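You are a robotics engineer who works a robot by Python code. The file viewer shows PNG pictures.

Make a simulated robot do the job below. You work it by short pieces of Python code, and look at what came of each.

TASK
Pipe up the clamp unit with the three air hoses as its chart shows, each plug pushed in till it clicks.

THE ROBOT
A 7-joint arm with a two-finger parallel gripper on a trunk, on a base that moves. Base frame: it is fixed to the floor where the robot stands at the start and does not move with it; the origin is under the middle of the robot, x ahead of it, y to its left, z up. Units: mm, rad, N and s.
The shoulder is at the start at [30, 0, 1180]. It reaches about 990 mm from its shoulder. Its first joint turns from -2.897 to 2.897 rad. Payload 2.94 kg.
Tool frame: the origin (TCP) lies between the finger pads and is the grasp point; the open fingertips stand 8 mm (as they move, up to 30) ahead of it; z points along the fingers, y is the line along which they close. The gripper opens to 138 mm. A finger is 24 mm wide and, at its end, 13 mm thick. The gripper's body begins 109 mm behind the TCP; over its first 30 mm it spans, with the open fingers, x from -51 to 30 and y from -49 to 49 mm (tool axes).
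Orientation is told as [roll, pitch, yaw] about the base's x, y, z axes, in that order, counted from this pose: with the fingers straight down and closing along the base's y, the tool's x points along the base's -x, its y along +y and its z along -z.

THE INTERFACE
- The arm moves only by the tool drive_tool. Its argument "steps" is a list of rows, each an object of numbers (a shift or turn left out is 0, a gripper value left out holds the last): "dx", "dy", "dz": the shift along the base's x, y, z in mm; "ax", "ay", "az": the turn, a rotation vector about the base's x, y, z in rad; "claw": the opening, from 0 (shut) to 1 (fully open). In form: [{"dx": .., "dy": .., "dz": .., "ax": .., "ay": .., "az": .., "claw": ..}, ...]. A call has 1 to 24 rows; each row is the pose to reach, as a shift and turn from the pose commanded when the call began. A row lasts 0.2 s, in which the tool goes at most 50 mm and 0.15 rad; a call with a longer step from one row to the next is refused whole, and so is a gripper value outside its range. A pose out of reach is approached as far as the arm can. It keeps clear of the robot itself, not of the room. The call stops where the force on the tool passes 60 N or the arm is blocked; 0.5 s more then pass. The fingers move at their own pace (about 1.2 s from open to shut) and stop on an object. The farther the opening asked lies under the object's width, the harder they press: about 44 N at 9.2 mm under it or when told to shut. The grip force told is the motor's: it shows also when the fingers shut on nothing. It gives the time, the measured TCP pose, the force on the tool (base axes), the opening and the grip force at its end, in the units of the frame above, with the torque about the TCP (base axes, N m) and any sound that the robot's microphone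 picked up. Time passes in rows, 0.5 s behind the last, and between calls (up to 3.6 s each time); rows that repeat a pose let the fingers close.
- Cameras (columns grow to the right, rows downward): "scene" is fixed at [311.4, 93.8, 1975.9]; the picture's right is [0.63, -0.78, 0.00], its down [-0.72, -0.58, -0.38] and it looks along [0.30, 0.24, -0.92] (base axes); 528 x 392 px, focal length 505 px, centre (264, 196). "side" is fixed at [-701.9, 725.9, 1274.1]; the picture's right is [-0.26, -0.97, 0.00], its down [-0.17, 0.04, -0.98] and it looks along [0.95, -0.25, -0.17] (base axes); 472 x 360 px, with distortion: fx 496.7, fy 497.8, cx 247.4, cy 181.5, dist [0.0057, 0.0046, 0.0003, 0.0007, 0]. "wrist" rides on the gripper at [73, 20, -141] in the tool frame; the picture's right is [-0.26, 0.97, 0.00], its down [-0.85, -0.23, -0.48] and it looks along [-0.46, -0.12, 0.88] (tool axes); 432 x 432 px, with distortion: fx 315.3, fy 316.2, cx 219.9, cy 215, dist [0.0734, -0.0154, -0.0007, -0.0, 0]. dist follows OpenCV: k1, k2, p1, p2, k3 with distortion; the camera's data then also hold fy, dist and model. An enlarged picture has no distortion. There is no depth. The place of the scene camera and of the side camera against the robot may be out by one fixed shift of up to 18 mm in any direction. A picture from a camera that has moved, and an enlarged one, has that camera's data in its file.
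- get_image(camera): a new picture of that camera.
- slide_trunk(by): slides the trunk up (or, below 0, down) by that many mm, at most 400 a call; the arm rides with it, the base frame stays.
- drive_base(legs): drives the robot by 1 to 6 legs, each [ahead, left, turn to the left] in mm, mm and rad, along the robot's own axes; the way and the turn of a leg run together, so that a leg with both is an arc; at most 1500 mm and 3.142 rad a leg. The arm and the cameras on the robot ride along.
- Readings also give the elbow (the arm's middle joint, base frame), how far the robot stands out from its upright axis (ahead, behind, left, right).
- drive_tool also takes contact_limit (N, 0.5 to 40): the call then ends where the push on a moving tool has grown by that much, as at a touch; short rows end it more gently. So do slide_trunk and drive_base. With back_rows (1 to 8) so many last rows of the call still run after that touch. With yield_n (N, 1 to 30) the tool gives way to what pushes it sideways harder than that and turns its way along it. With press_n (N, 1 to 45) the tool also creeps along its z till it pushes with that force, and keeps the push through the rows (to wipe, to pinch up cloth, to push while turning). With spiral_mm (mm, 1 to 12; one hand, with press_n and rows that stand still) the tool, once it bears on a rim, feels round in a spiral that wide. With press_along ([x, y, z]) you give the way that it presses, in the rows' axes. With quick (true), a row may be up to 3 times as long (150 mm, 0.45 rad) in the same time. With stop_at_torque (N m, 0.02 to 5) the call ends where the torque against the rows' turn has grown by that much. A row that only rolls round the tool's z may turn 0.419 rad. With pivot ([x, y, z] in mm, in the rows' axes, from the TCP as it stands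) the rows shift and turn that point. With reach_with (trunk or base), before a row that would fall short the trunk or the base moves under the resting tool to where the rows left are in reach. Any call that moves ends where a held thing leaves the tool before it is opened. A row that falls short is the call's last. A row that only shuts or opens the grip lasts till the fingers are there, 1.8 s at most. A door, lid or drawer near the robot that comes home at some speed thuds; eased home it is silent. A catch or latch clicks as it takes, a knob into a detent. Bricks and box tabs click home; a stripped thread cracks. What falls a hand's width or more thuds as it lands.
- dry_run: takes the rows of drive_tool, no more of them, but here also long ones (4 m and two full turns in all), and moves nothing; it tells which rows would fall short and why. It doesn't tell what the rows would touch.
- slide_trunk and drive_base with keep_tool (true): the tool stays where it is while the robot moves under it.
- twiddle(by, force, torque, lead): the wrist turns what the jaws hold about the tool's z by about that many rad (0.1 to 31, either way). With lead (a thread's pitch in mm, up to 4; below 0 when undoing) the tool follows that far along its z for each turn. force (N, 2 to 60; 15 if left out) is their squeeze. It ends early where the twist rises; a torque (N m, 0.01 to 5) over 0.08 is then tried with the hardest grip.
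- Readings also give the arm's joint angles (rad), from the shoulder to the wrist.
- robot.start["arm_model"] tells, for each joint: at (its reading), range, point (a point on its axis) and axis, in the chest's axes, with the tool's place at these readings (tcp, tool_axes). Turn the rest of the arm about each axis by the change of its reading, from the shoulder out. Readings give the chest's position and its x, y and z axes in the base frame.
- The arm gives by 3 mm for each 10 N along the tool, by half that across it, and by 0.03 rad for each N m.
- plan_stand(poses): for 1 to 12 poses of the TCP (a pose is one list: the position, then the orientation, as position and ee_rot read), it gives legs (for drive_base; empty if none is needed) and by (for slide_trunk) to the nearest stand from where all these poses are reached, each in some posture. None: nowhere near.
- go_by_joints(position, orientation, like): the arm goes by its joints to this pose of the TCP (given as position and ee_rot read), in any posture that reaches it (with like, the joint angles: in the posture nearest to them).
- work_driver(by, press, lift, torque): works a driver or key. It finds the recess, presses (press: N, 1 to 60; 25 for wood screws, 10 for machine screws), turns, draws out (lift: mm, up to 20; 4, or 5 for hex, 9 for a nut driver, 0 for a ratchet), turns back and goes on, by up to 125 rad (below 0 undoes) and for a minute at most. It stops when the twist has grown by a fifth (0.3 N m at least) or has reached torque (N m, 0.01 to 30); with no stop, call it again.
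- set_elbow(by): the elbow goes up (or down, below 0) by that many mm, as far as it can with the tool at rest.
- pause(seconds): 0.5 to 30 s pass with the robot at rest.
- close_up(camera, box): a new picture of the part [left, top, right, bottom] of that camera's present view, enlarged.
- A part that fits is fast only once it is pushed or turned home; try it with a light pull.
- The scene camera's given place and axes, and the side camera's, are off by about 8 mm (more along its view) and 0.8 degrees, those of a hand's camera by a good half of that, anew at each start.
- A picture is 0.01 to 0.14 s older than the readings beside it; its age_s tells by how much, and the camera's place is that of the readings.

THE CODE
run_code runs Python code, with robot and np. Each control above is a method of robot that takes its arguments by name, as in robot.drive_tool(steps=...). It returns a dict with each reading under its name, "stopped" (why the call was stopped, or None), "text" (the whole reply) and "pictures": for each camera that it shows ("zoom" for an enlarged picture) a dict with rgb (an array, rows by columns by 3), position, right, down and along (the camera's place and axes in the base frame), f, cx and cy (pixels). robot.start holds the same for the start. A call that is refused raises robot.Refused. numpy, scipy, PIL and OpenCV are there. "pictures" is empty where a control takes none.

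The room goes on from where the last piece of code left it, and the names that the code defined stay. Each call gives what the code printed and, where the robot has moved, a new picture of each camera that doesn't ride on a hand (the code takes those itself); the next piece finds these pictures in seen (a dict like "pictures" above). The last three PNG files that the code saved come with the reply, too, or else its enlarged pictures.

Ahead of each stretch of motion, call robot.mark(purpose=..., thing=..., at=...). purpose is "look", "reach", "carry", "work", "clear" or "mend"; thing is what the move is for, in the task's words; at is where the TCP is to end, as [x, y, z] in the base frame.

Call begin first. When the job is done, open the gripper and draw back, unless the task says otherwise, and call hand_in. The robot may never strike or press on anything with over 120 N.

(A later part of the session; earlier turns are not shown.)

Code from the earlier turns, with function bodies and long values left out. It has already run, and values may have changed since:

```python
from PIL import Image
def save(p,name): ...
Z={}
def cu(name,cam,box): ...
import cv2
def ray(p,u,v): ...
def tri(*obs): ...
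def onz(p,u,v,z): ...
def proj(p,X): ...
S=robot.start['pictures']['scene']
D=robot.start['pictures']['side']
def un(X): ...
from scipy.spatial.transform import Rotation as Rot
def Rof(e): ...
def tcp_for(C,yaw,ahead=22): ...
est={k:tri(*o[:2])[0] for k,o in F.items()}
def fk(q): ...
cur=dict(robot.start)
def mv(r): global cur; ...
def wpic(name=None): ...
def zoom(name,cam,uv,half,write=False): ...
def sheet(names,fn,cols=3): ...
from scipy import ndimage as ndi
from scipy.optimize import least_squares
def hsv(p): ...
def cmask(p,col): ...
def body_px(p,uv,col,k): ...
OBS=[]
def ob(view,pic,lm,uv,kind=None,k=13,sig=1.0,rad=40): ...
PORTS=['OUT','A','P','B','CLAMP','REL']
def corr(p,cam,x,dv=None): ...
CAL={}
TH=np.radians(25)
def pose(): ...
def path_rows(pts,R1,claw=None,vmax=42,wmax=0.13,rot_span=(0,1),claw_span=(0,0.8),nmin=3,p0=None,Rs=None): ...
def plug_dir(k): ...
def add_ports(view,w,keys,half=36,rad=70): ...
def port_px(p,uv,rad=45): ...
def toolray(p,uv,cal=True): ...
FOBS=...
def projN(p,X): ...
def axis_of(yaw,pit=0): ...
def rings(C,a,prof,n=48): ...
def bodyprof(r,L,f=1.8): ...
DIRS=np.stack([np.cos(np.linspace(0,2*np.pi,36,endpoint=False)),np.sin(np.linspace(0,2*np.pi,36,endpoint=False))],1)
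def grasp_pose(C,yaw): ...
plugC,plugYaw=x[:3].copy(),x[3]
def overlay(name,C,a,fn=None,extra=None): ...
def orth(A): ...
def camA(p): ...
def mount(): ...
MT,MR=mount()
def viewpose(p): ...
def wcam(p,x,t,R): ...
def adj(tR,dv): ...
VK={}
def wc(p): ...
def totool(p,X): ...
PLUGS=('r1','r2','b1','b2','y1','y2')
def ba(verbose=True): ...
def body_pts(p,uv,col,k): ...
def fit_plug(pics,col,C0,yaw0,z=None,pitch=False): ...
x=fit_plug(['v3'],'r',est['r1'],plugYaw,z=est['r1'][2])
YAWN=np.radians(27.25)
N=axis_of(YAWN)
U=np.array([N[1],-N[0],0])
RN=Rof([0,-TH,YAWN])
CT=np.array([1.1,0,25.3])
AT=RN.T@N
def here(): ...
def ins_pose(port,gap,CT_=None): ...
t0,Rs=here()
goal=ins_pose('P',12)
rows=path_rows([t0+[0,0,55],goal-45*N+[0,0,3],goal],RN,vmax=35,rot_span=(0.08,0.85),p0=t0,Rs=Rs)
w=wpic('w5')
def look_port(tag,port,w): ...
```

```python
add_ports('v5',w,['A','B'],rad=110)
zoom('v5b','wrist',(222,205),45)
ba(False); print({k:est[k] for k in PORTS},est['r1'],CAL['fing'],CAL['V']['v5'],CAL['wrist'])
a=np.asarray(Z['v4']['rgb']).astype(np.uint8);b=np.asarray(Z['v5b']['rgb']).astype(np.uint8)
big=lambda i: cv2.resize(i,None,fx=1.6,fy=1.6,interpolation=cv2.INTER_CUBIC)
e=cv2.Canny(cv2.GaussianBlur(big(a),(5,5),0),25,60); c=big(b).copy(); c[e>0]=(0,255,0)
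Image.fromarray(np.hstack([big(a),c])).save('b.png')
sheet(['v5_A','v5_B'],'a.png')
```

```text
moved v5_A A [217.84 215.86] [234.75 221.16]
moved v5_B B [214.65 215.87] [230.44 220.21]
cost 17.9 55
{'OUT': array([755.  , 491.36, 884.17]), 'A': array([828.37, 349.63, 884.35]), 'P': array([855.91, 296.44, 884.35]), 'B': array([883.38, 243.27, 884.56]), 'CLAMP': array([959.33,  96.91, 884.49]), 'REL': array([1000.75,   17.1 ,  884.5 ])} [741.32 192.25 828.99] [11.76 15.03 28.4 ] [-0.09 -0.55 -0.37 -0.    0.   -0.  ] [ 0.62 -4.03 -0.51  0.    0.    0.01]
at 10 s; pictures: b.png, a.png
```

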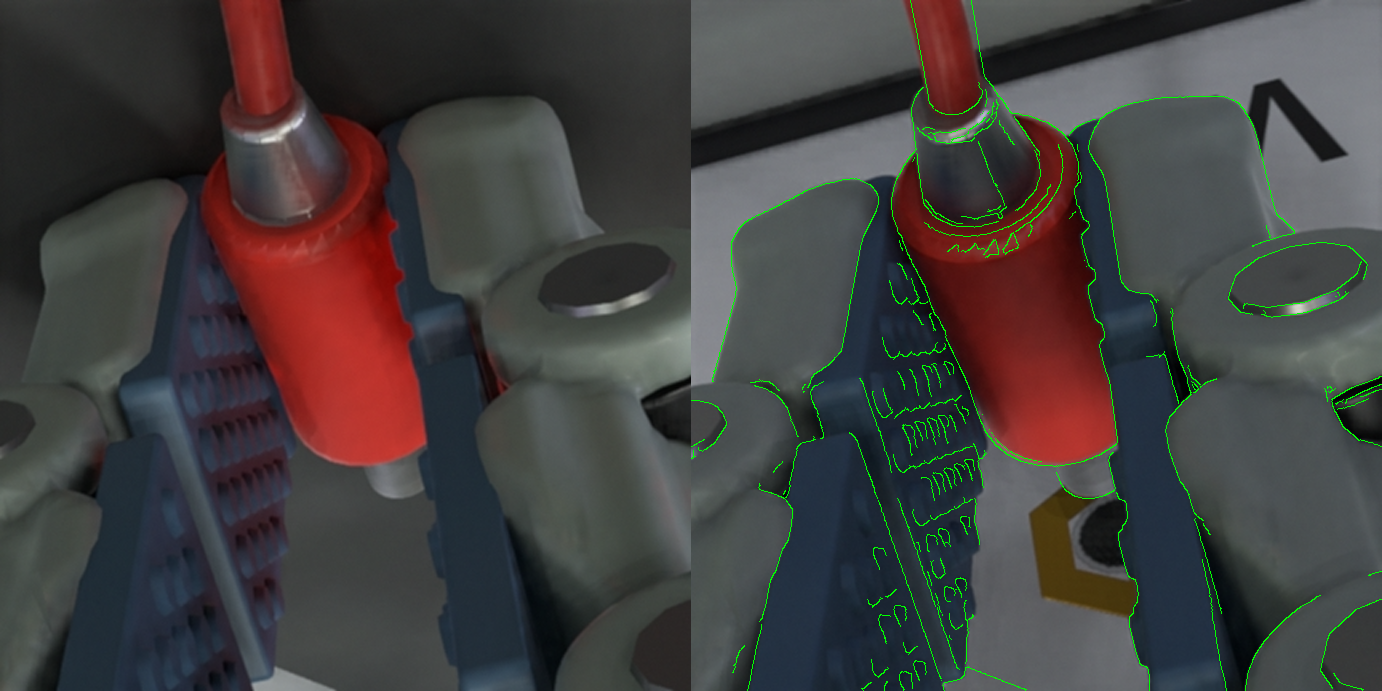

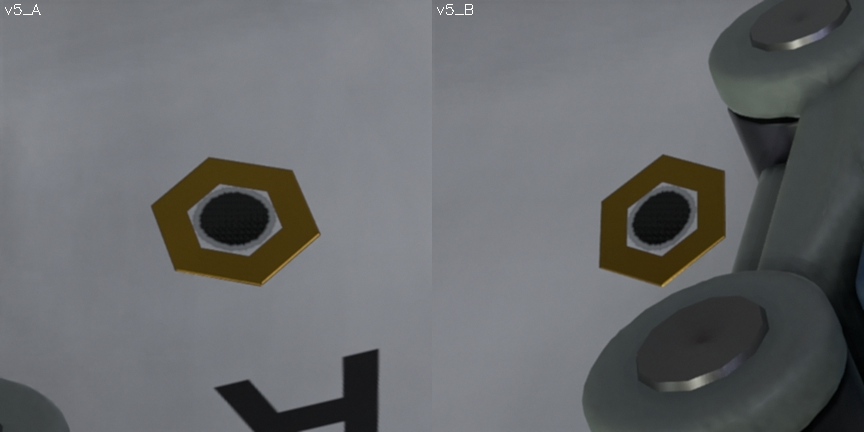

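```python
def zplug(): return np.mean([est[k][2] for k in PLUGS])
x=fit_plug(['v3'],'r',est['r1'],plugYaw,z=zplug()); Cv3=totool(Z['v3'],x[:3]); Av3=wc(Z['v3'])['R'].T@axis_of(x[3]); print(Cv3,Av3,AT)
def fit_inhand(pic,col,C0,A0):
    q=wc(Z[pic]); t,R=q['t'],q['R']; A0=A0*[1,0,1]; A0=A0/np.linalg.norm(A0)
    Cw=t+R@C0; sc=q['f']/((Cw-q['position'])@q['along'])
    m=cmask(Z[pic],col)
    if col=='b': m&=(hsv(Z[pic])[...,0]>108)&(hsv(Z[pic])[...,1]>135)
    else: m&=hsv(Z[pic])[...,1]>120
    m=cv2.morphologyEx(ndi.binary_closing(m,iterations=2).astype(np.uint8),cv2.MORPH_OPEN,np.ones((9,9),np.uint8))
    hull=np.zeros(m.shape,np.uint8); cv2.fillConvexPoly(hull,cv2.convexHull(projN(q,rings(Cw,R@A0,bodyprof(9.5,34))).astype(np.int32)),1)
    pts=np.argwhere(m&hull)[:,::-1].astype(float); h=(pts@DIRS.T).max(0)
    ang=np.degrees(np.arctan2(DIRS[:,1],DIRS[:,0]))%360; wt=((ang>=75)&(ang<=190))*1.0
    def mk(x): return C0*[1,0,1]+x[0]*A0+[0,x[1],0]
    s=least_squares(lambda x:((projN(q,rings(t+R@mk(x),R@A0,bodyprof(7,28)))@DIRS.T).max(0)-h)/sc*wt,[0,0],loss='soft_l1',f_scale=.3)
    print('inhand',mk(s.x),'shift',s.x,'rms %.2f'%np.sqrt(np.sum(s.fun**2)/wt.sum())); return mk(s.x),A0
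CT,AT=fit_inhand('v5b','r',Cv3,Av3)
def offs(w,port):
    q=wc(w); C=q['t']+q['R']@CT; a=q['R']@AT; e=est[port]-(C+24*a); print('port - tip (u,n,z):',np.array([e@U,e@N,e[2]]),'axis (u,z) deg',np.degrees([a@U,a[2]])); return C,a,e
C,a,e=offs(w,'P')
sheet([overlay(n_,C,a,extra=[est['P']]) for n_ in ('v5b','v5d')],'a.png')
```

```text
plug [741.1  191.13 829.08] yaw 83.7 pitch 0.0 rms 0.05
[ 1.01  0.33 26.3 ] [-0.91 -0.    0.42] [-0.91  0.    0.42]
inhand [ 0.35  0.19 26.6 ] shift [0.72 0.19] rms 0.10
port - tip (u,n,z): [ 0.49 12.2  -1.18] axis (u,z) deg [0.43 0.45]
at 10 s; pictures: a.png
```

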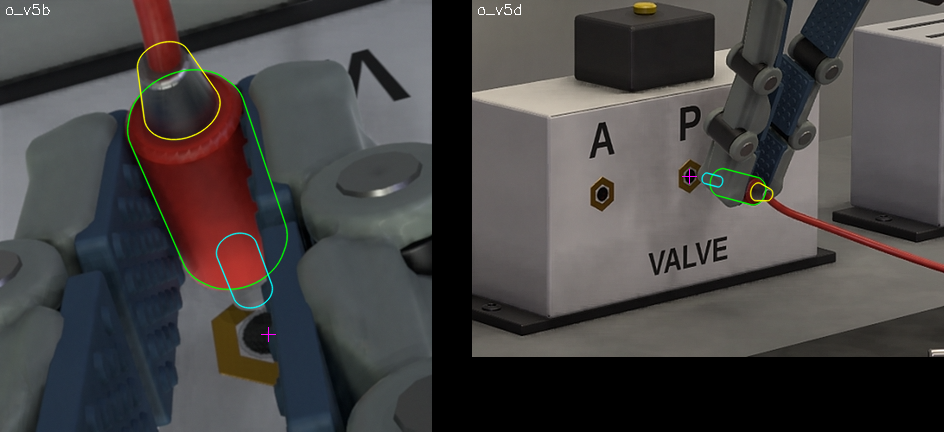

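```python
def push_rows(e,a,over=3.0):
    gap=e@N; lat=e-gap*N; rv=np.cross(a,N)
    q=wc(w); lever=q['R']@CT+24*a; lat=lat-np.cross(rv,lever)
    s=[gap*0.3,gap*0.62,gap*0.85,gap]+list(gap+np.arange(2,8.1,2))+list(gap+np.arange(9.2,10+over+.01,1.2))
    rows=[]
    for i,v in enumerate(s):
        f=min(1,(i+1)/2); d=v*N+f*lat
        rows.append({k:float(x) for k,x in zip(['dx','dy','dz','ax','ay','az'],[*d,*(f*rv)])})
    return rows
rows=push_rows(e,a); t_pre=wc(w)['t']
robot.mark(purpose='work',thing='push red plug into valve port P',at=[float(v) for v in t_pre+e+10*N])
r=mv(robot.drive_tool(steps=rows,contact_limit=25))
def after(tag,port):
    global w
    w=wpic(tag+'w'); w['cam']='wrist'; C,a,e=offs(w,port); f=np.array(cur['wrist_force']); print('force u,n,z',f@U,f@N,f[2])
    zoom(tag,'wrist',(222,205),45); zoom(tag+'d','side',proj(wc(dict(D,cam='side')),C+10*a),36)
    sheet([tag,tag+'d']+[overlay(n_,C,a,extra=[est[port]]) for n_ in (tag,tag+'d')],'a.png',2); return C,a,e
C,a,e=after('v6','P')
```

```text
t 13.0 pos [834.2, 284.6, 910.0] rot [0.0, -0.426, 0.479] F [-8.5, -3.7, 0.5] T [-0.05, 0.16, 0.03] w 14.2 g 44.0 stopped None
   joint angles: [-0.44, 1.094, -0.649, 1.258, 0.918, 0.62, -0.487]
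   joints allow a turn about the tool's z of: [3.665, -3.665]
port - tip (u,n,z): [-0.03 -9.95 -1.31] axis (u,z) deg [-0.17 -0.55]
force u,n,z -0.6025648549969074 -9.250779188561499 0.5
at 13 s; pictures: scene, side, v6w.png, a.png
```

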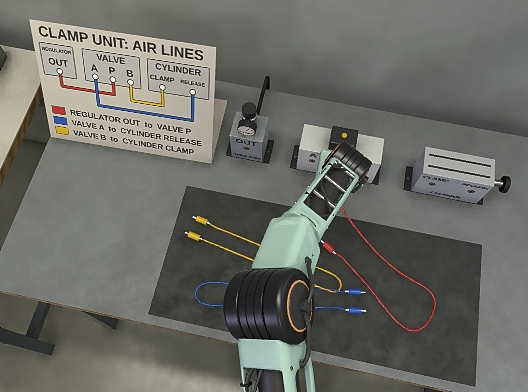

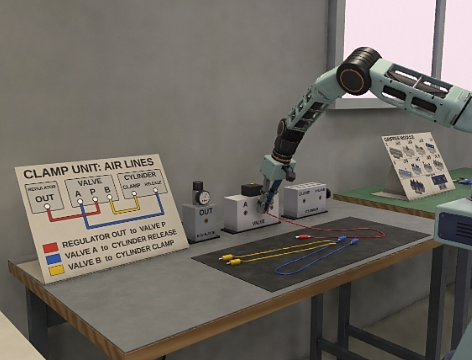

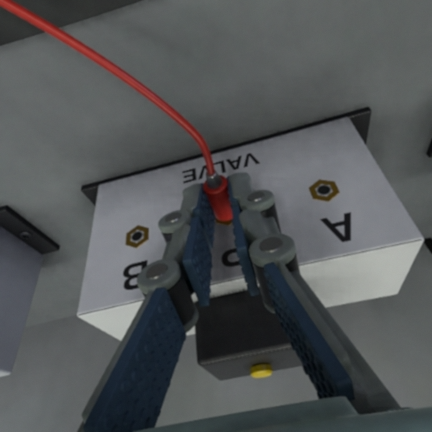

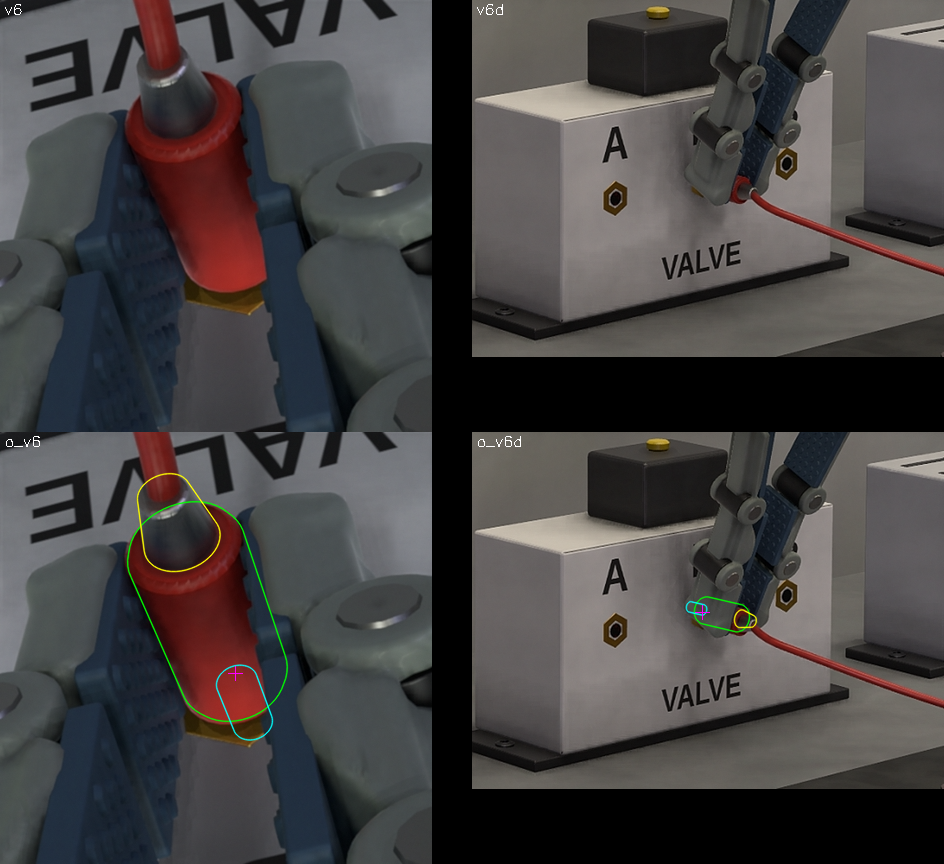

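```python
print(r['text'])
def along(ss,**kw): return [dict(dx=float(s*N[0]),dy=float(s*N[1]),dz=0.,**kw) for s in ss]
r=mv(robot.drive_tool(steps=along([1,2,3,4]),contact_limit=20))
C,a,e=after('v7','P')
```

```text
time_s: 13.0
position: [834.2, 284.6, 910.0]
ee_rot: [0.0, -0.426, 0.479]
wrist_force: [-8.5, -3.7, 0.5]
wrist_torque: [-0.05, 0.16, 0.03]
width: 14.2
finger_force: 44.0
joint angles: [-0.44, 1.094, -0.649, 1.258, 0.918, 0.62, -0.487]
elbow: [430.3, 162.3, 1322.0]
joints allow a turn about the tool's z of: [3.665, -3.665]
trunk travel left (down, up): [-400.0, 54.0]
robot x, y, heading: [185.3, -91.9, 0.463]
stands out: [776.0, 283.0, 283.0, 283.0]
chest position: [181.2, -97.9, 1180.3]
chest axes: [[0.8954, 0.4452, 0.0012], [-0.4452, 0.8954, -0.0001], [-0.0011, -0.0005, 1.0]]
t 14.0 pos [835.5, 284.7, 909.3] rot [0.002, -0.417, 0.477] F [-13.6, -6.5, 2.2] T [-0.14, 0.27, -0.03] w 14.2 g 44.1 stopped None
   joint angles: [-0.436, 1.105, -0.653, 1.239, 0.911, 0.632, -0.473]
   joints allow a turn about the tool's z of: [3.491, -3.665]
   heard: snap
port - tip (u,n,z): [  0.06 -10.69   0.11] axis (u,z) deg [-0.15 -0.96]
force u,n,z -0.44847382593332497 -15.066813572466234 2.2
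at 14 s; pictures: scene, side, v7w.png, a.png
```

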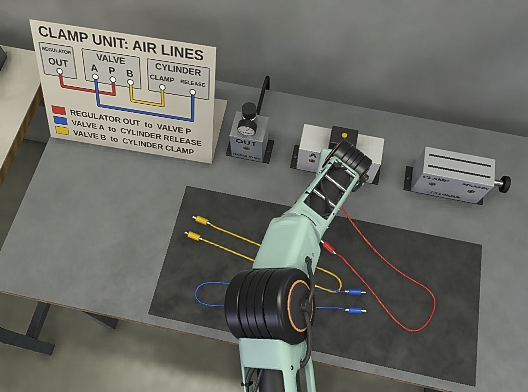

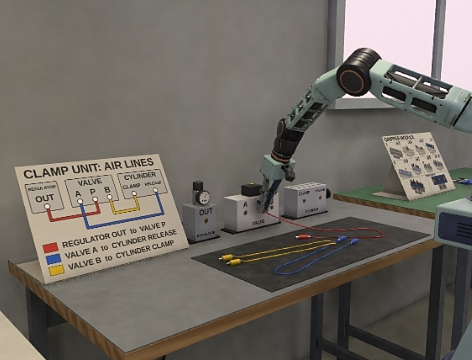

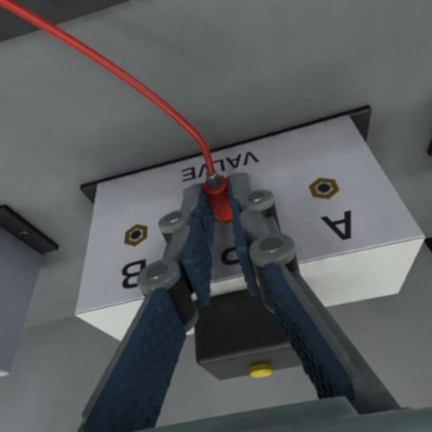

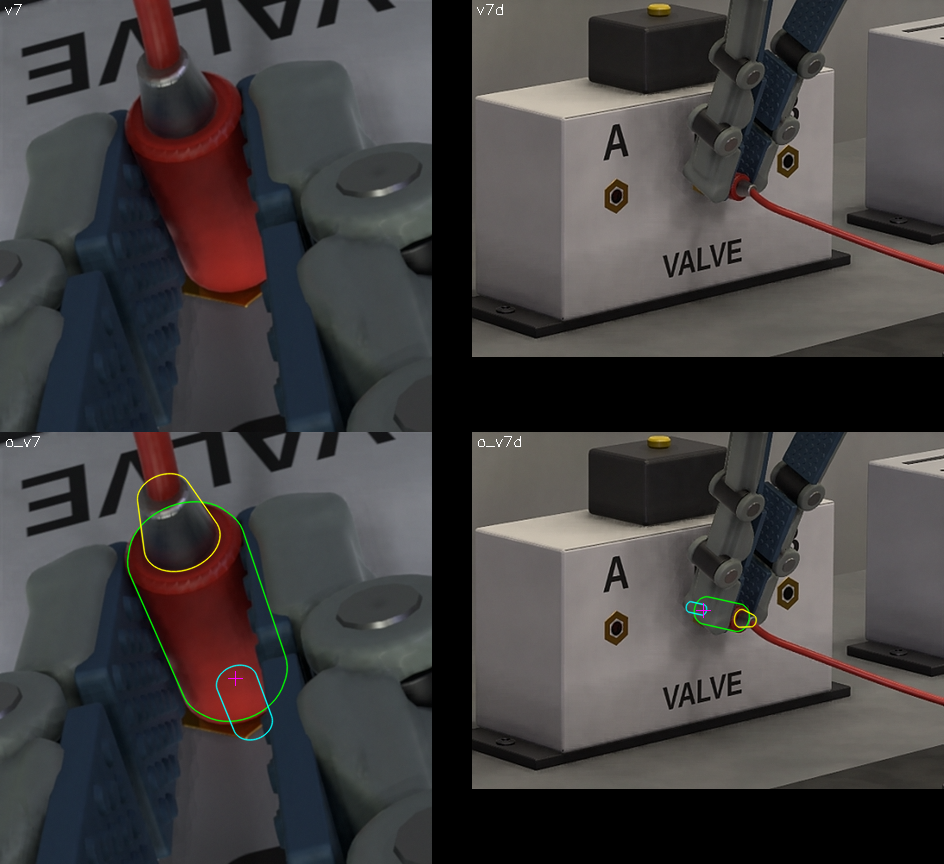

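```python
robot.mark(purpose='work',thing='light pull on red plug in port P',at=[float(v) for v in pose()[0]-2*N])
r=mv(robot.drive_tool(steps=along([-3,-6,-7.5,-8.5])))
C,a,e=after('v8','P')
```

```text
t 14.9 pos [835.2, 284.6, 909.0] rot [0.001, -0.432, 0.477] F [-1.0, 1.2, -1.1] T [-0.02, 0.08, 0.0] w 14.2 g 43.6 stopped None
   joint angles: [-0.438, 1.089, -0.642, 1.267, 0.92, 0.604, -0.492]
   joints allow a turn about the tool's z of: [3.665, -3.665]
port - tip (u,n,z): [ -0.57 -10.49   0.04] axis (u,z) deg [-0.1  -0.19]
force u,n,z -1.5246944848998405 -0.3395684433453883 -1.1
at 15 s; pictures: scene, side, v8w.png, a.png
```

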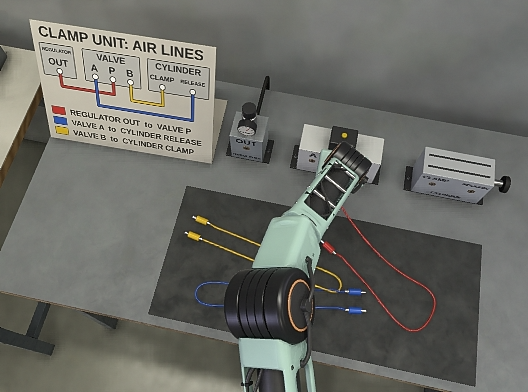

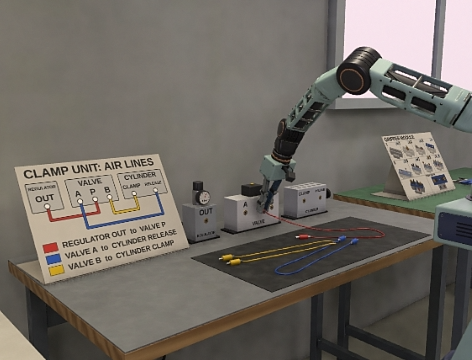

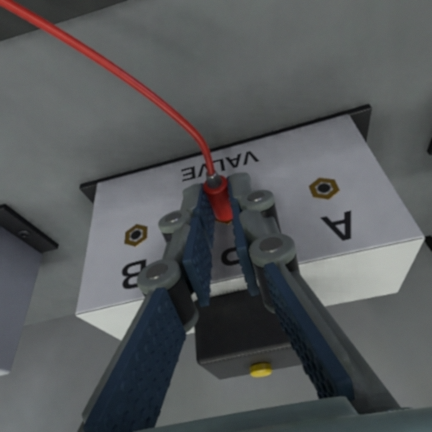

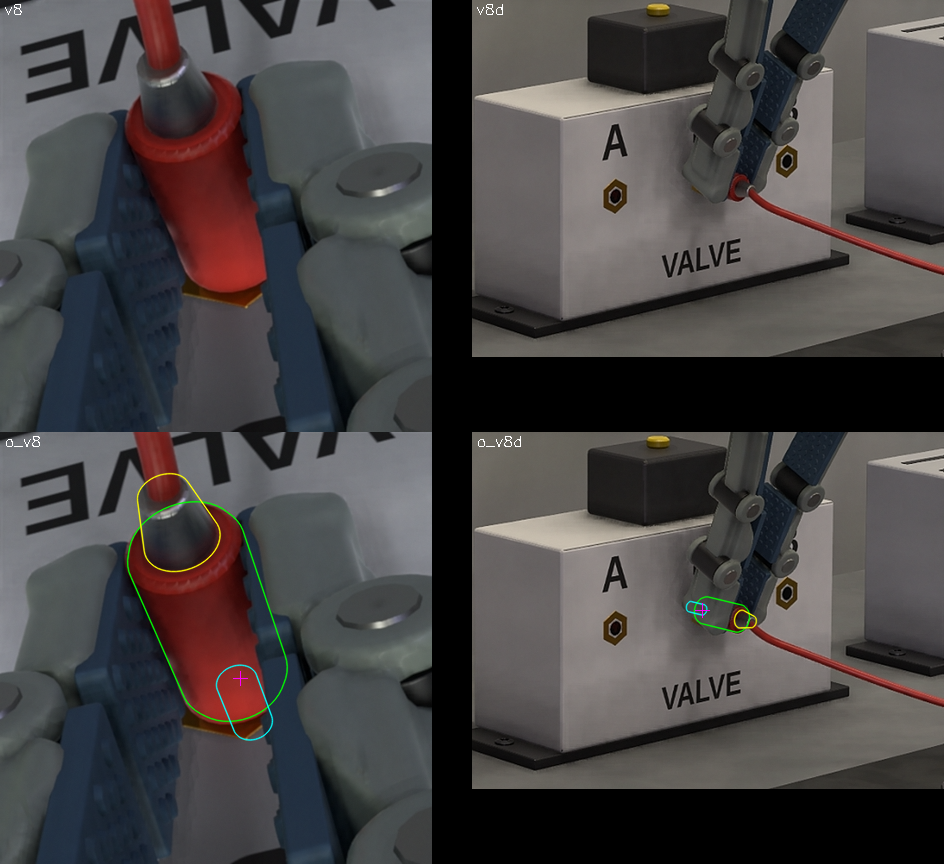

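```python
r=mv(robot.drive_tool(steps=along([-1.5,-3])))
C,a,e=after('v9','P')
```

```text
t 15.5 pos [835.1, 284.8, 908.9] rot [-0.001, -0.44, 0.477] F [5.1, 2.9, -2.0] T [0.09, -0.09, 0.02] w 14.2 g 43.6 stopped None
   joint angles: [-0.442, 1.082, -0.637, 1.281, 0.925, 0.586, -0.501]
   joints allow a turn about the tool's z of: [3.665, -3.665]
port - tip (u,n,z): [  0.11 -10.68  -0.1 ] axis (u,z) deg [-0.06  0.24]
force u,n,z -0.24299274321215614 5.86182177541643 -2.0
at 16 s; pictures: scene, side, v9w.png, a.png
```

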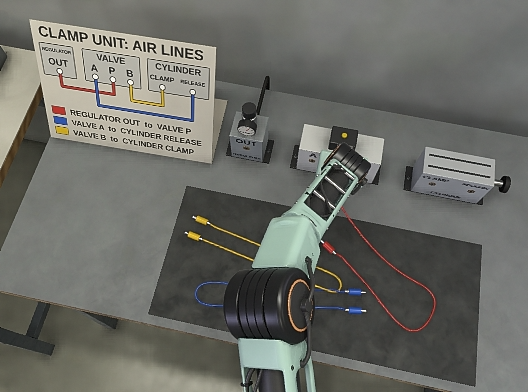

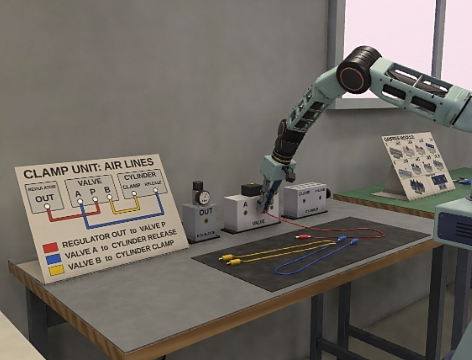

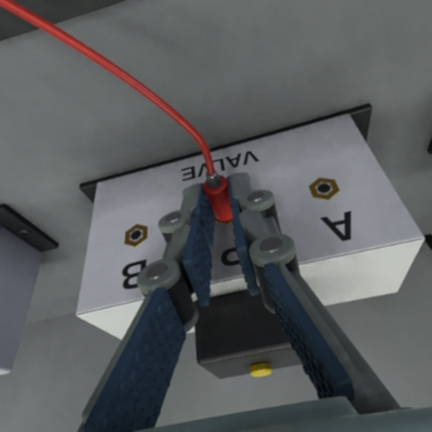

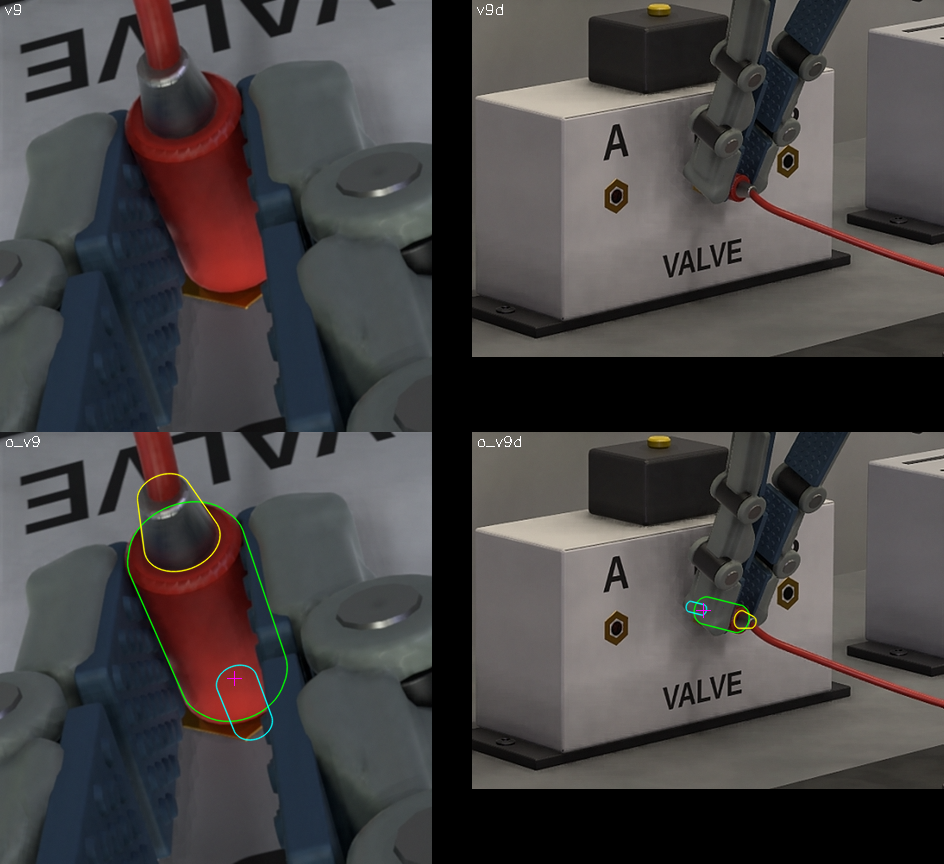

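```python
Sc=dict(S,cam='scene');Dc=dict(D,cam='side')
zoom('sr2','scene',proj(wc(Sc),est['r2']),44); zoom('dr2','side',proj(wc(Dc),est['r2']),40)
x2=fit_plug(['dr2'],'r',est['r2'],np.radians(84),z=zplug()); print(est['r2'])
sheet([overlay(n_,est['r2'],axis_of(np.radians(84))) for n_ in ('sr2','dr2')],'a.png')
```

```text
plug [701.17 195.31 829.09] yaw 76.3 pitch 0.0 rms 0.28
[699.09 196.87 828.86]
at 16 s; pictures: a.png
```

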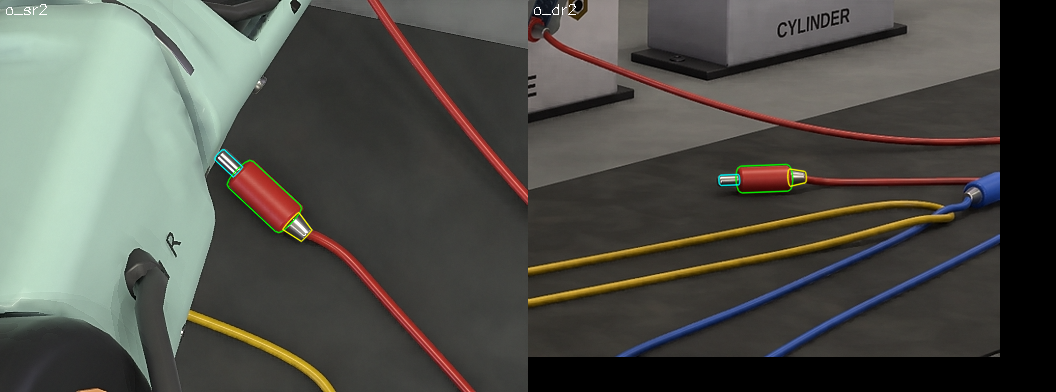

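```python
CG=np.array([1.2,0,26.8]); OPEN=0.21
def grasp_pose(C,yaw):
    R=Rof([0,-TH,yaw]); return np.array(C)-R@CG,R
def release_to(thing,nxt,C,yaw,lift=70,pulled=3.0,above=35,vmax=40,mid=None,span=(0.2,0.9)):
    t0,Rs=here()
    robot.mark(purpose='clear',thing=thing,at=[float(v) for v in t0])
    mv(robot.drive_tool(steps=[dict(claw=OPEN)]))
    t0,Rs=here(); G,RG=grasp_pose(C,yaw); goal=G+[0,0,above]
    rows=path_rows([t0+[0,0,lift]-15*N]+(mid or [])+[goal+[0,0,lift]],RG,vmax=vmax,rot_span=span,p0=t0,Rs=Rs) if False else path_rows([t0+[0,0,lift]-15*N]+(mid or [])+[goal+[0,0,lift],goal],RG,vmax=vmax,rot_span=span,p0=t0,Rs=Rs)
    print(len(rows),robot.dry_run(steps=rows)['text'])
    robot.mark(purpose='reach',thing=nxt,at=[float(v) for v in goal])
    mv(robot.drive_tool(steps=rows))
def look_plug(tag,col,C,yaw):
    global w
    w=wpic(tag+'w'); w['cam']='wrist'; zoom(tag,'wrist',proj(wc(w),C),50)
    x=fit_plug([tag],col,C,yaw,z=zplug()); fit_plug([tag],col,C,yaw)
    zoom(tag+'d','side',proj(wc(Dc),x[:3]),40)
    sheet([overlay(n_,x[:3],axis_of(x[3])) for n_ in (tag,tag+'d')],'a.png'); return x
release_to('red plug in port P','red air hose, second plug',est['r2'],np.radians(84))
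x=look_plug('v10','r',est['r2'],np.radians(84))
```

```text
t 16.5 pos [833.9, 284.3, 909.4] rot [-0.001, -0.44, 0.477] F [0.2, -0.3, 0.0] T [0.0, -0.06, -0.01] w 28.3 g 0.2 stopped None
   mean force: [-0.11, 0.35, -0.82]
   joint angles: [-0.442, 1.08, -0.637, 1.283, 0.923, 0.588, -0.501]
   joints allow a turn about the tool's z of: [3.665, -3.665]
15 every row is in reach
t 20.0 pos [694.5, 184.0, 886.0] rot [0.004, -0.438, 1.467] F [0.4, 0.3, -0.1] T [0.0, 0.02, 0.0] w 28.3 g 0.0 stopped None
   joint angles: [0.031, 0.796, -0.152, 1.778, 0.981, 0.616, -1.969]
   joints allow a turn about the tool's z of: [5.061, -2.618]
plug [700.12 195.17 829.08] yaw 83.8 pitch 0.0 rms 0.08
plug [699.37 192.29 831.82] yaw 83.8 pitch 0.0 rms 0.06
at 20 s; pictures: scene, side, v10w.png, a.png
```

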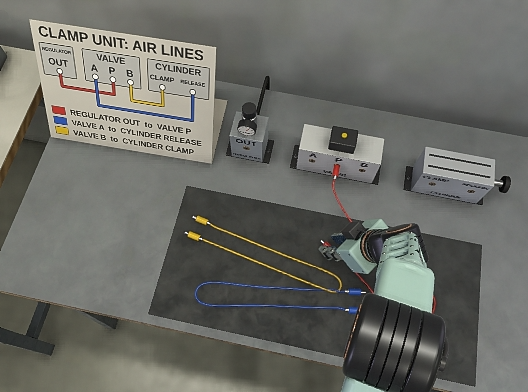

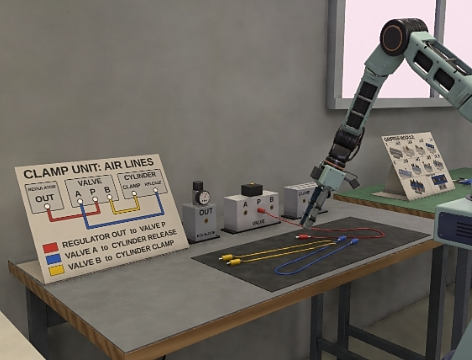

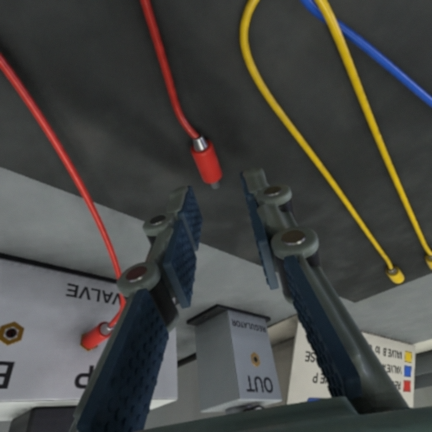

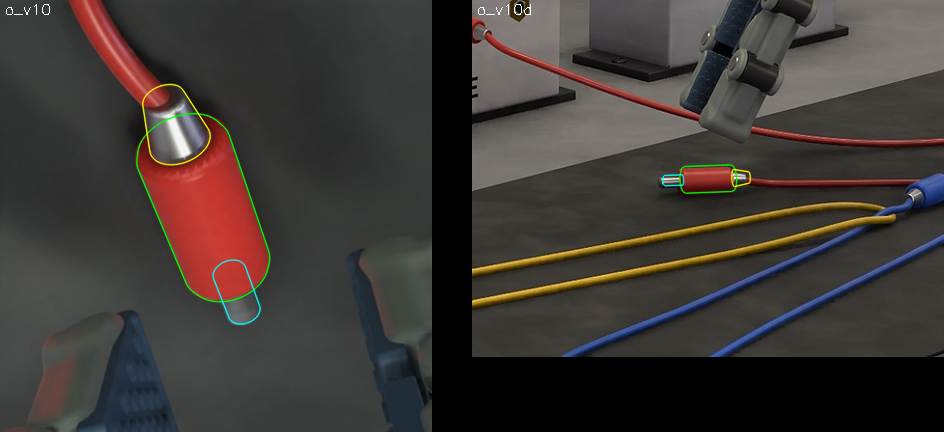

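```python
add_ports('v10',w,['OUT'],rad=85)
def pick(tag,thing,col,x):
    global w,CT,AT
    q=wc(w); G,RG=grasp_pose(x[:3],x[3])
    rows=path_rows([G],RG,vmax=14,nmin=4,p0=q['t'],Rs=q['R']); last=dict(rows[-1]); rows.append(dict(last)); rows.append(dict(last,claw=0.0))
    robot.mark(purpose='reach',thing=thing,at=[float(v) for v in G])
    mv(robot.drive_tool(steps=rows[:-2]))
    w=wpic(tag+'w'); w['cam']='wrist'; zoom(tag,'wrist',(222,205),50)
    xx=fit_plug([tag],col,x[:3],x[3],z=zplug()); fit_plug([tag],col,x[:3],x[3])
    C0=totool(w,xx[:3]); A0=wc(w)['R'].T@axis_of(xx[3]); print('plug in tool',C0,A0,'TCP z',wc(w)['t'][2])
    if abs(C0[1])>3 or abs(C0[2]-CG[2])>2.5 or abs(C0[0]-CG[0])>2.5: print('not shut'); return
    mv(robot.drive_tool(steps=[dict(claw=0.0)]))
    w=wpic(tag+'gw'); w['cam']='wrist'; zoom(tag+'g','wrist',(222,205),45)
    CT,AT=fit_inhand(tag+'g',col,C0,A0); q=wc(w); C=q['t']+q['R']@CT; a=q['R']@AT
    zoom(tag+'d','side',proj(wc(Dc),C),40)
    sheet([tag,overlay(tag+'g',C,a),overlay(tag+'d',C,a)],'a.png')
pick('v11','red air hose, second plug','r',x)
```

```text
moved v10_OUT OUT [215.44 218.42] [210.06 216.66]
t 21.2 pos [699.6, 186.0, 854.4] rot [-0.001, -0.429, 1.461] F [0.0, 0.2, 0.3] T [0.04, 0.02, 0.0] w 28.3 g 0.1 stopped None
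   joint angles: [0.056, 0.871, -0.117, 1.745, 1.011, 0.567, -2.007]
   joints allow a turn about the tool's z of: [5.061, -2.618]
plug [699.68 196.53 829.08] yaw 83.9 pitch 0.0 rms 0.06
plug [699.48 195.65 829.74] yaw 83.9 pitch 0.0 rms 0.06
plug in tool [ 0.5   0.74 27.28] [-0.91  0.    0.41] TCP z 854.1172315570066
t 21.9 pos [699.7, 186.2, 854.2] rot [-0.001, -0.429, 1.461] F [0.4, 0.4, -0.1] T [0.03, 0.0, -0.03] w 13.8 g 43.7 stopped None
   mean force: [0.1, 0.35, 0.21]
   joint angles: [0.056, 0.873, -0.117, 1.745, 1.012, 0.567, -2.007]
   joints allow a turn about the tool's z of: [5.061, -2.618]
inhand [ 0.91 -0.   27.1 ] shift [-0.45 -0.  ] rms 0.24
at 22 s; pictures: scene, side, v11w.png, v11gw.png, a.png
```

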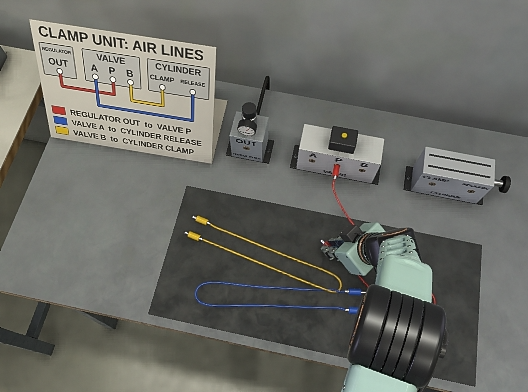

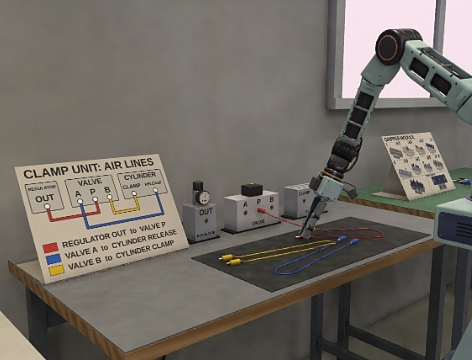

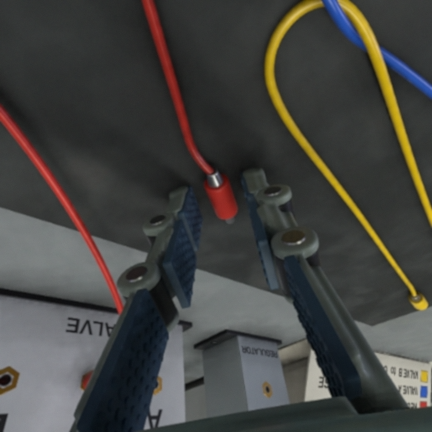

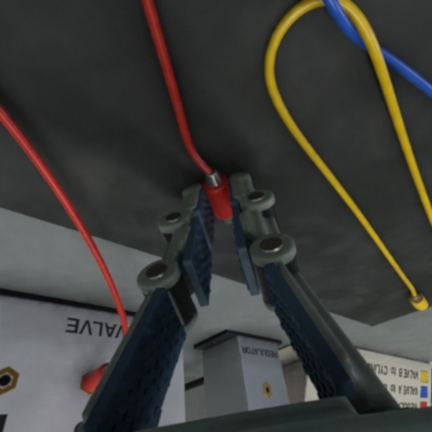

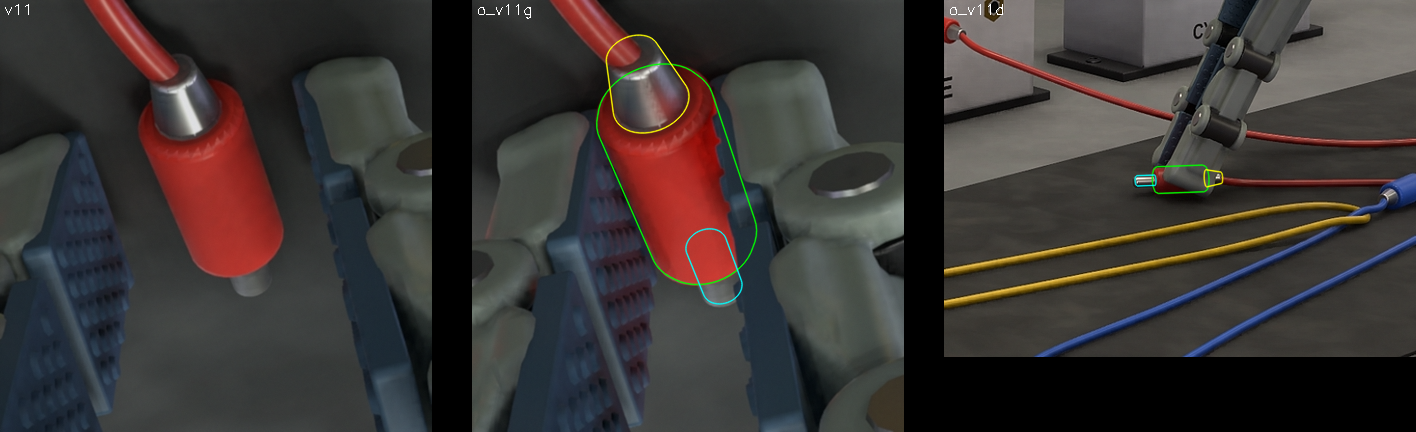

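```python
def carry(tag,thing,port,col,ctrl=None,lift=55,back=60,span=(0.08,0.85),vmax=38):
    global w,CT,AT
    t0,Rs=wc(w)['t'],wc(w)['R']; R1=Rot.from_rotvec(np.cross(RN@AT,N)).as_matrix()@RN
    goal=est[port]-36*N-R1@CT
    rows=path_rows([t0+[0,0,lift]]+(ctrl or [])+[goal-back*N+[0,0,3],goal],R1,vmax=vmax,rot_span=span,p0=t0,Rs=Rs)
    d=robot.dry_run(steps=rows)['text']; print(len(rows),d)
    if 'every row' not in d: return
    robot.mark(purpose='carry',thing=thing,at=[float(v) for v in goal])
    mv(robot.drive_tool(steps=rows)); print('miss',pose()[0]-goal)
    check(tag,port,col)
def check(tag,port,col):
    global w,CT,AT,C,a,e
    w=wpic(tag+'w'); w['cam']='wrist'; zoom(tag,'wrist',(222,205),45)
    CT,AT=fit_inhand(tag,col,CT,AT); C,a,e=offs(w,port)
    zoom(tag+'p','wrist',proj(wc(w),est[port]),30); zoom(tag+'d','side',proj(wc(Dc),C+15*a),36)
    sheet([overlay(tag,C,a,extra=[est[port]]),tag+'p',overlay(tag+'d',C,a,extra=[est[port]])],'a.png')
carry('v12','red air hose plug to regulator OUT','OUT','r')
```

```text
14 every row is in reach
t 25.1 pos [712.8, 472.9, 910.3] rot [-0.001, -0.434, 0.474] F [0.4, -0.6, -1.3] T [-0.02, 0.02, 0.01] w 13.8 g 43.8 stopped None
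   joint angles: [-0.819, 1.232, -0.831, 1.079, 0.859, 0.723, 0.016]
   joints allow a turn about the tool's z of: [3.142, -3.84]
miss [-0.95  2.78  1.09]
inhand [ 1.09  0.24 27.01] shift [-0.2   0.24] rms 0.41
port - tip (u,n,z): [ 2.52 11.35 -1.35] axis (u,z) deg [0.03 0.39]
at 25 s; pictures: scene, side, v12w.png, a.png
```

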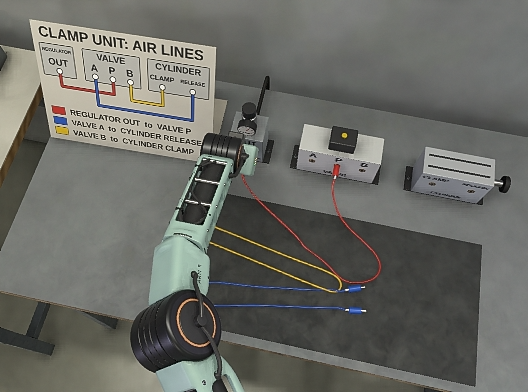

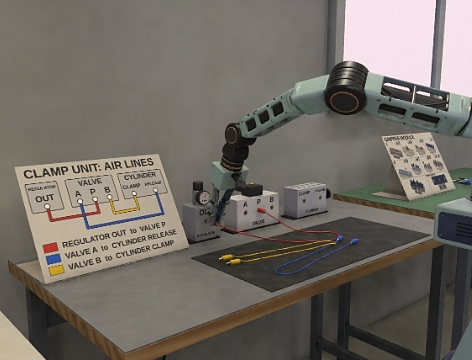

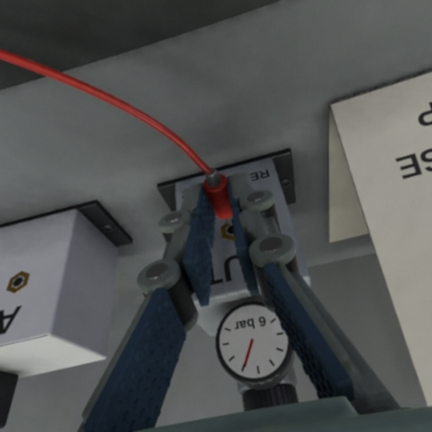

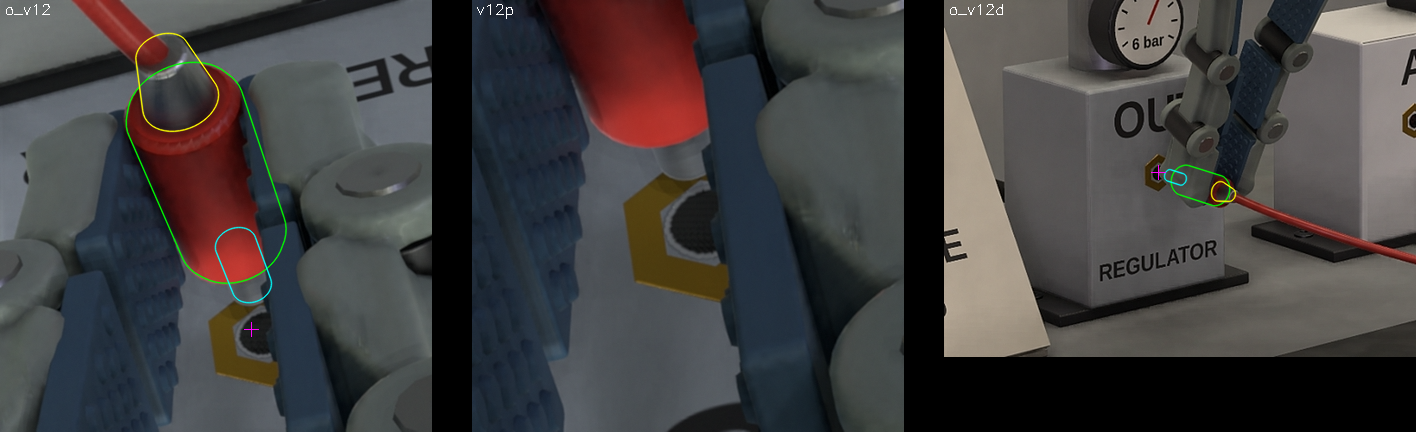

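```python
def hexpts(X,Rr): 
    ph=np.radians(np.arange(30,390,60)); return X+Rr*(np.cos(ph)[:,None]*U+np.sin(ph)[:,None]*np.array([0,0,1.]))
def fit_hex(pic,X0,lo=60,hi=215,Rr=None):
    q=wc(Z[pic]); sc=q['f']/((X0-q['position'])@q['along']); c=projN(q,X0)[0]
    h_=hsv(Z[pic]); m=(h_[...,0]>13)&(h_[...,0]<26)&(h_[...,1]>110)&(h_[...,2]>35)
    m=cv2.morphologyEx(m.astype(np.uint8),cv2.MORPH_OPEN,np.ones((5,5),np.uint8)); l,n=ndi.label(m)
    best=max(range(1,n+1),key=lambda i:(l==i).sum()*(np.linalg.norm(np.array(ndi.center_of_mass(l==i))[::-1]-c)<10*sc))
    pts=np.argwhere(l==best)[:,::-1].astype(float); h=(pts@DIRS.T).max(0)+0.7
    ang=np.degrees(np.arctan2(DIRS[:,1],DIRS[:,0]))%360; wt=((ang>=lo)&(ang<=hi))*1.0
    f=lambda x:np.r_[((projN(q,hexpts(X0+x[0]*U+x[1]*N,x[2] if Rr is None else Rr))@DIRS.T).max(0)-h)/sc*wt,(x[2]-9)*.001]
    s=least_squares(f,[0,0,9],loss='soft_l1',f_scale=.2); print(pic,'hex shift u,n',s.x,'rms %.2f'%np.sqrt(np.sum(s.fun**2)/wt.sum())); return s.x
print(fit_hex('v5_A',est['A'],0,360),fit_hex('v5_B',est['B'],0,360))
HR=(fit_hex('v5_A',est['A'],0,360)[2]+fit_hex('v5_B',est['B'],0,360)[2])/2
fit_hex('v5b',est['P'],90,200,HR)
hx=fit_hex('v12p',est['OUT'],90,200,HR)
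Xp=est['OUT']+hx[0]*U+hx[1]*N
im=np.asarray(Z['v12p']['rgb']).astype(np.uint8).copy(); cv2.polylines(im,[(projN(wc(Z['v12p']),hexpts(Xp,HR))*16).astype(np.int32)],True,(0,255,0),1,cv2.LINE_AA,4); Image.fromarray(im).save('a.png')
e=Xp-(C+24*a); print(e@U,e@N,e[2])
```

```text
v5_A hex shift u,n [ 0.1  -0.27  8.82] rms 0.05
v5_B hex shift u,n [-0.11 -0.28  8.82] rms 0.05
[ 0.1  -0.27  8.82] [-0.11 -0.28  8.82]
v5_A hex shift u,n [ 0.1  -0.27  8.82] rms 0.05
v5_B hex shift u,n [-0.11 -0.28  8.82] rms 0.05
v5b hex shift u,n [-0.02 -0.14  9.  ] rms 0.08
v12p hex shift u,n [-1.44  2.04  9.  ] rms 0.04
1.082917552099955 13.391609868328917 -1.3540879957563448
at 25 s; pictures: a.png
```

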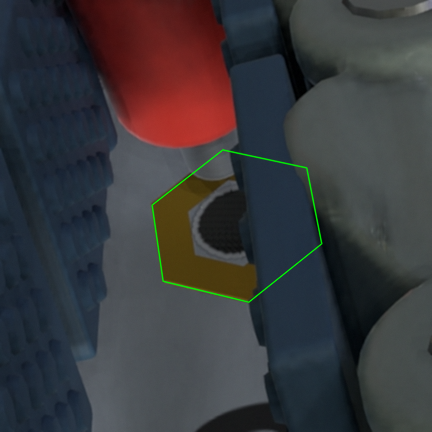

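```python
def ob_hex(view,pic,port):
    hx=fit_hex(pic,est[port],90,200,HR); X=est[port]+hx[0]*U+(hx[1]+0.25)*N
    OBS.append(dict(view=view,pic=pic,lm=port,uv=projN(wc(Z[pic]),X)[0],sig=2.0))
ob_hex('v12','v12p','OUT'); add_ports('v12',w,['A'],rad=110)
ba(False); print({k:un(est[k]) for k in PORTS},zplug(),CAL['fing'],CAL['V']['v12'],CAL['wrist'])
xx=fit_plug(['v11'],'r',est['r2'],np.radians(84),z=zplug()); C0=totool(Z['v11'],xx[:3]); A0=wc(Z['v11'])['R'].T@axis_of(xx[3])
CT,AT=fit_inhand('v11g','r',C0,A0); C,a,e=offs(w,'OUT')
sheet([overlay('v12',C,a,extra=[est['OUT']]),overlay('v12d',C,a,extra=[est['OUT']])],'a.png')
```

```text
v12p hex shift u,n [-1.44  2.04  9.  ] rms 0.04
moved v12_A A [ 91.69 213.73] [110.14 220.58]
cost 20.7 58
{'OUT': array([-217.65,   35.33,  883.33]), 'A': array([-57.47,  35.41, 883.39]), 'P': array([  2.67,  35.41, 883.39]), 'B': array([ 62.78,  35.34, 883.58]), 'CLAMP': array([227.96,  35.53, 883.53]), 'REL': array([318.01,  35.63, 883.56])} 828.1780273441806 [11.8  15.1  29.36] [-0.24 -0.58 -0.42 -0.    0.   -0.  ] [ 0.52 -4.51 -0.24  0.    0.    0.01]
plug [699.79 197.01 828.18] yaw 83.8 pitch 0.0 rms 0.07
inhand [ 0.86 -0.08 28.11] shift [-0.47 -0.08] rms 0.24
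port - tip (u,n,z): [ 0.78 12.75 -0.88] axis (u,z) deg [0.05 0.38]
at 25 s; pictures: a.png
```

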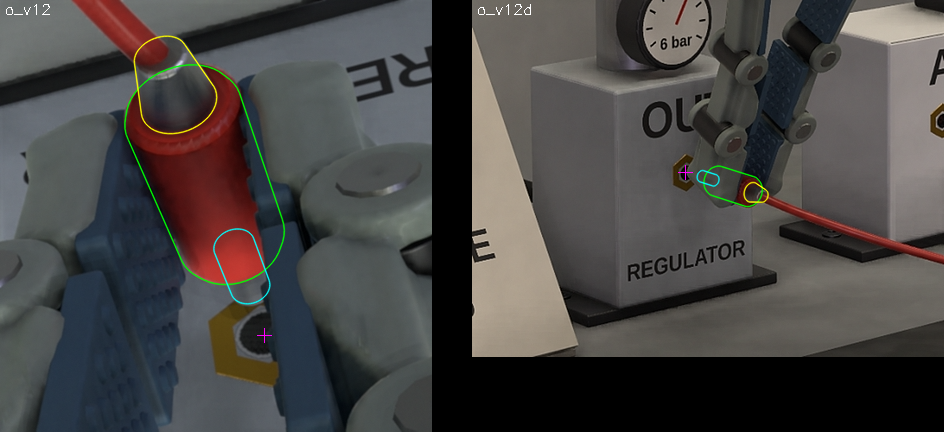

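```python
CG=np.array([1.2,0,CAL['fing'][2]-1.6])
def push_rows(e,a,over=7.5):
    gap=e@N; lat=e-gap*N; rv=np.cross(a,N)
    q=wc(w); lever=q['R']@CT+24*a; lat=lat-np.cross(rv,lever)
    s=[gap*0.3,gap*0.62,gap*0.85,gap]+list(gap+np.linspace(0,10+over,9)[1:])
    rows=[]
    for i,v in enumerate(s):
        f=min(1,(i+1)/2); d=v*N+f*lat
        rows.append({k:float(x) for k,x in zip(['dx','dy','dz','ax','ay','az'],[*d,*(f*rv)])})
    return rows
def push(tag,thing,port):
    global r,C,a,e
    robot.mark(purpose='work',thing='push '+thing,at=[float(v) for v in wc(w)['t']+e+10.5*N])
    r=mv(robot.drive_tool(steps=push_rows(e,a),contact_limit=25))
    C,a,e=after(tag,port)
    return 'snap' in r['text'] or 'click' in r['text']
def pull(tag,thing,port):
    global r,C,a,e
    f=-(np.array(cur['wrist_force'])@N); d=min(13,max(6,0.55*f+3.0))
    robot.mark(purpose='work',thing='light pull on '+thing,at=[float(v) for v in pose()[0]])
    r=mv(robot.drive_tool(steps=along([-d*.3,-d*.6,-d*.85,-d])))
    C,a,e=after(tag,port)
if push('v13','red plug into regulator OUT','OUT'): pull('v14','red plug in regulator OUT','OUT')
```

```text
t 28.1 pos [724.7, 475.4, 909.9] rot [-0.004, -0.391, 0.473] F [-5.4, -2.3, 1.9] T [-0.08, 0.09, -0.02] w 13.8 g 43.4 stopped stopped in row 11: the force on the tool changed by as much as was asked; the commanded pose now lies on the row's line, as far along as the tool got
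   joint angles: [-0.752, 1.286, -0.836, 0.923, 0.827, 0.831, 0.077]
   joints allow a turn about the tool's z of: [2.967, -3.665]
   stopped in row 11: the force on the tool changed by as much as was asked; the commanded pose now lies on the row's line, as far along as the tool got
port - tip (u,n,z): [-2.03  1.28  1.03] axis (u,z) deg [ 0.26 -2.09]
force u,n,z -0.42777971621437305 -5.853802568791977 1.9
at 28 s; pictures: scene, side, v13w.png, a.png
```

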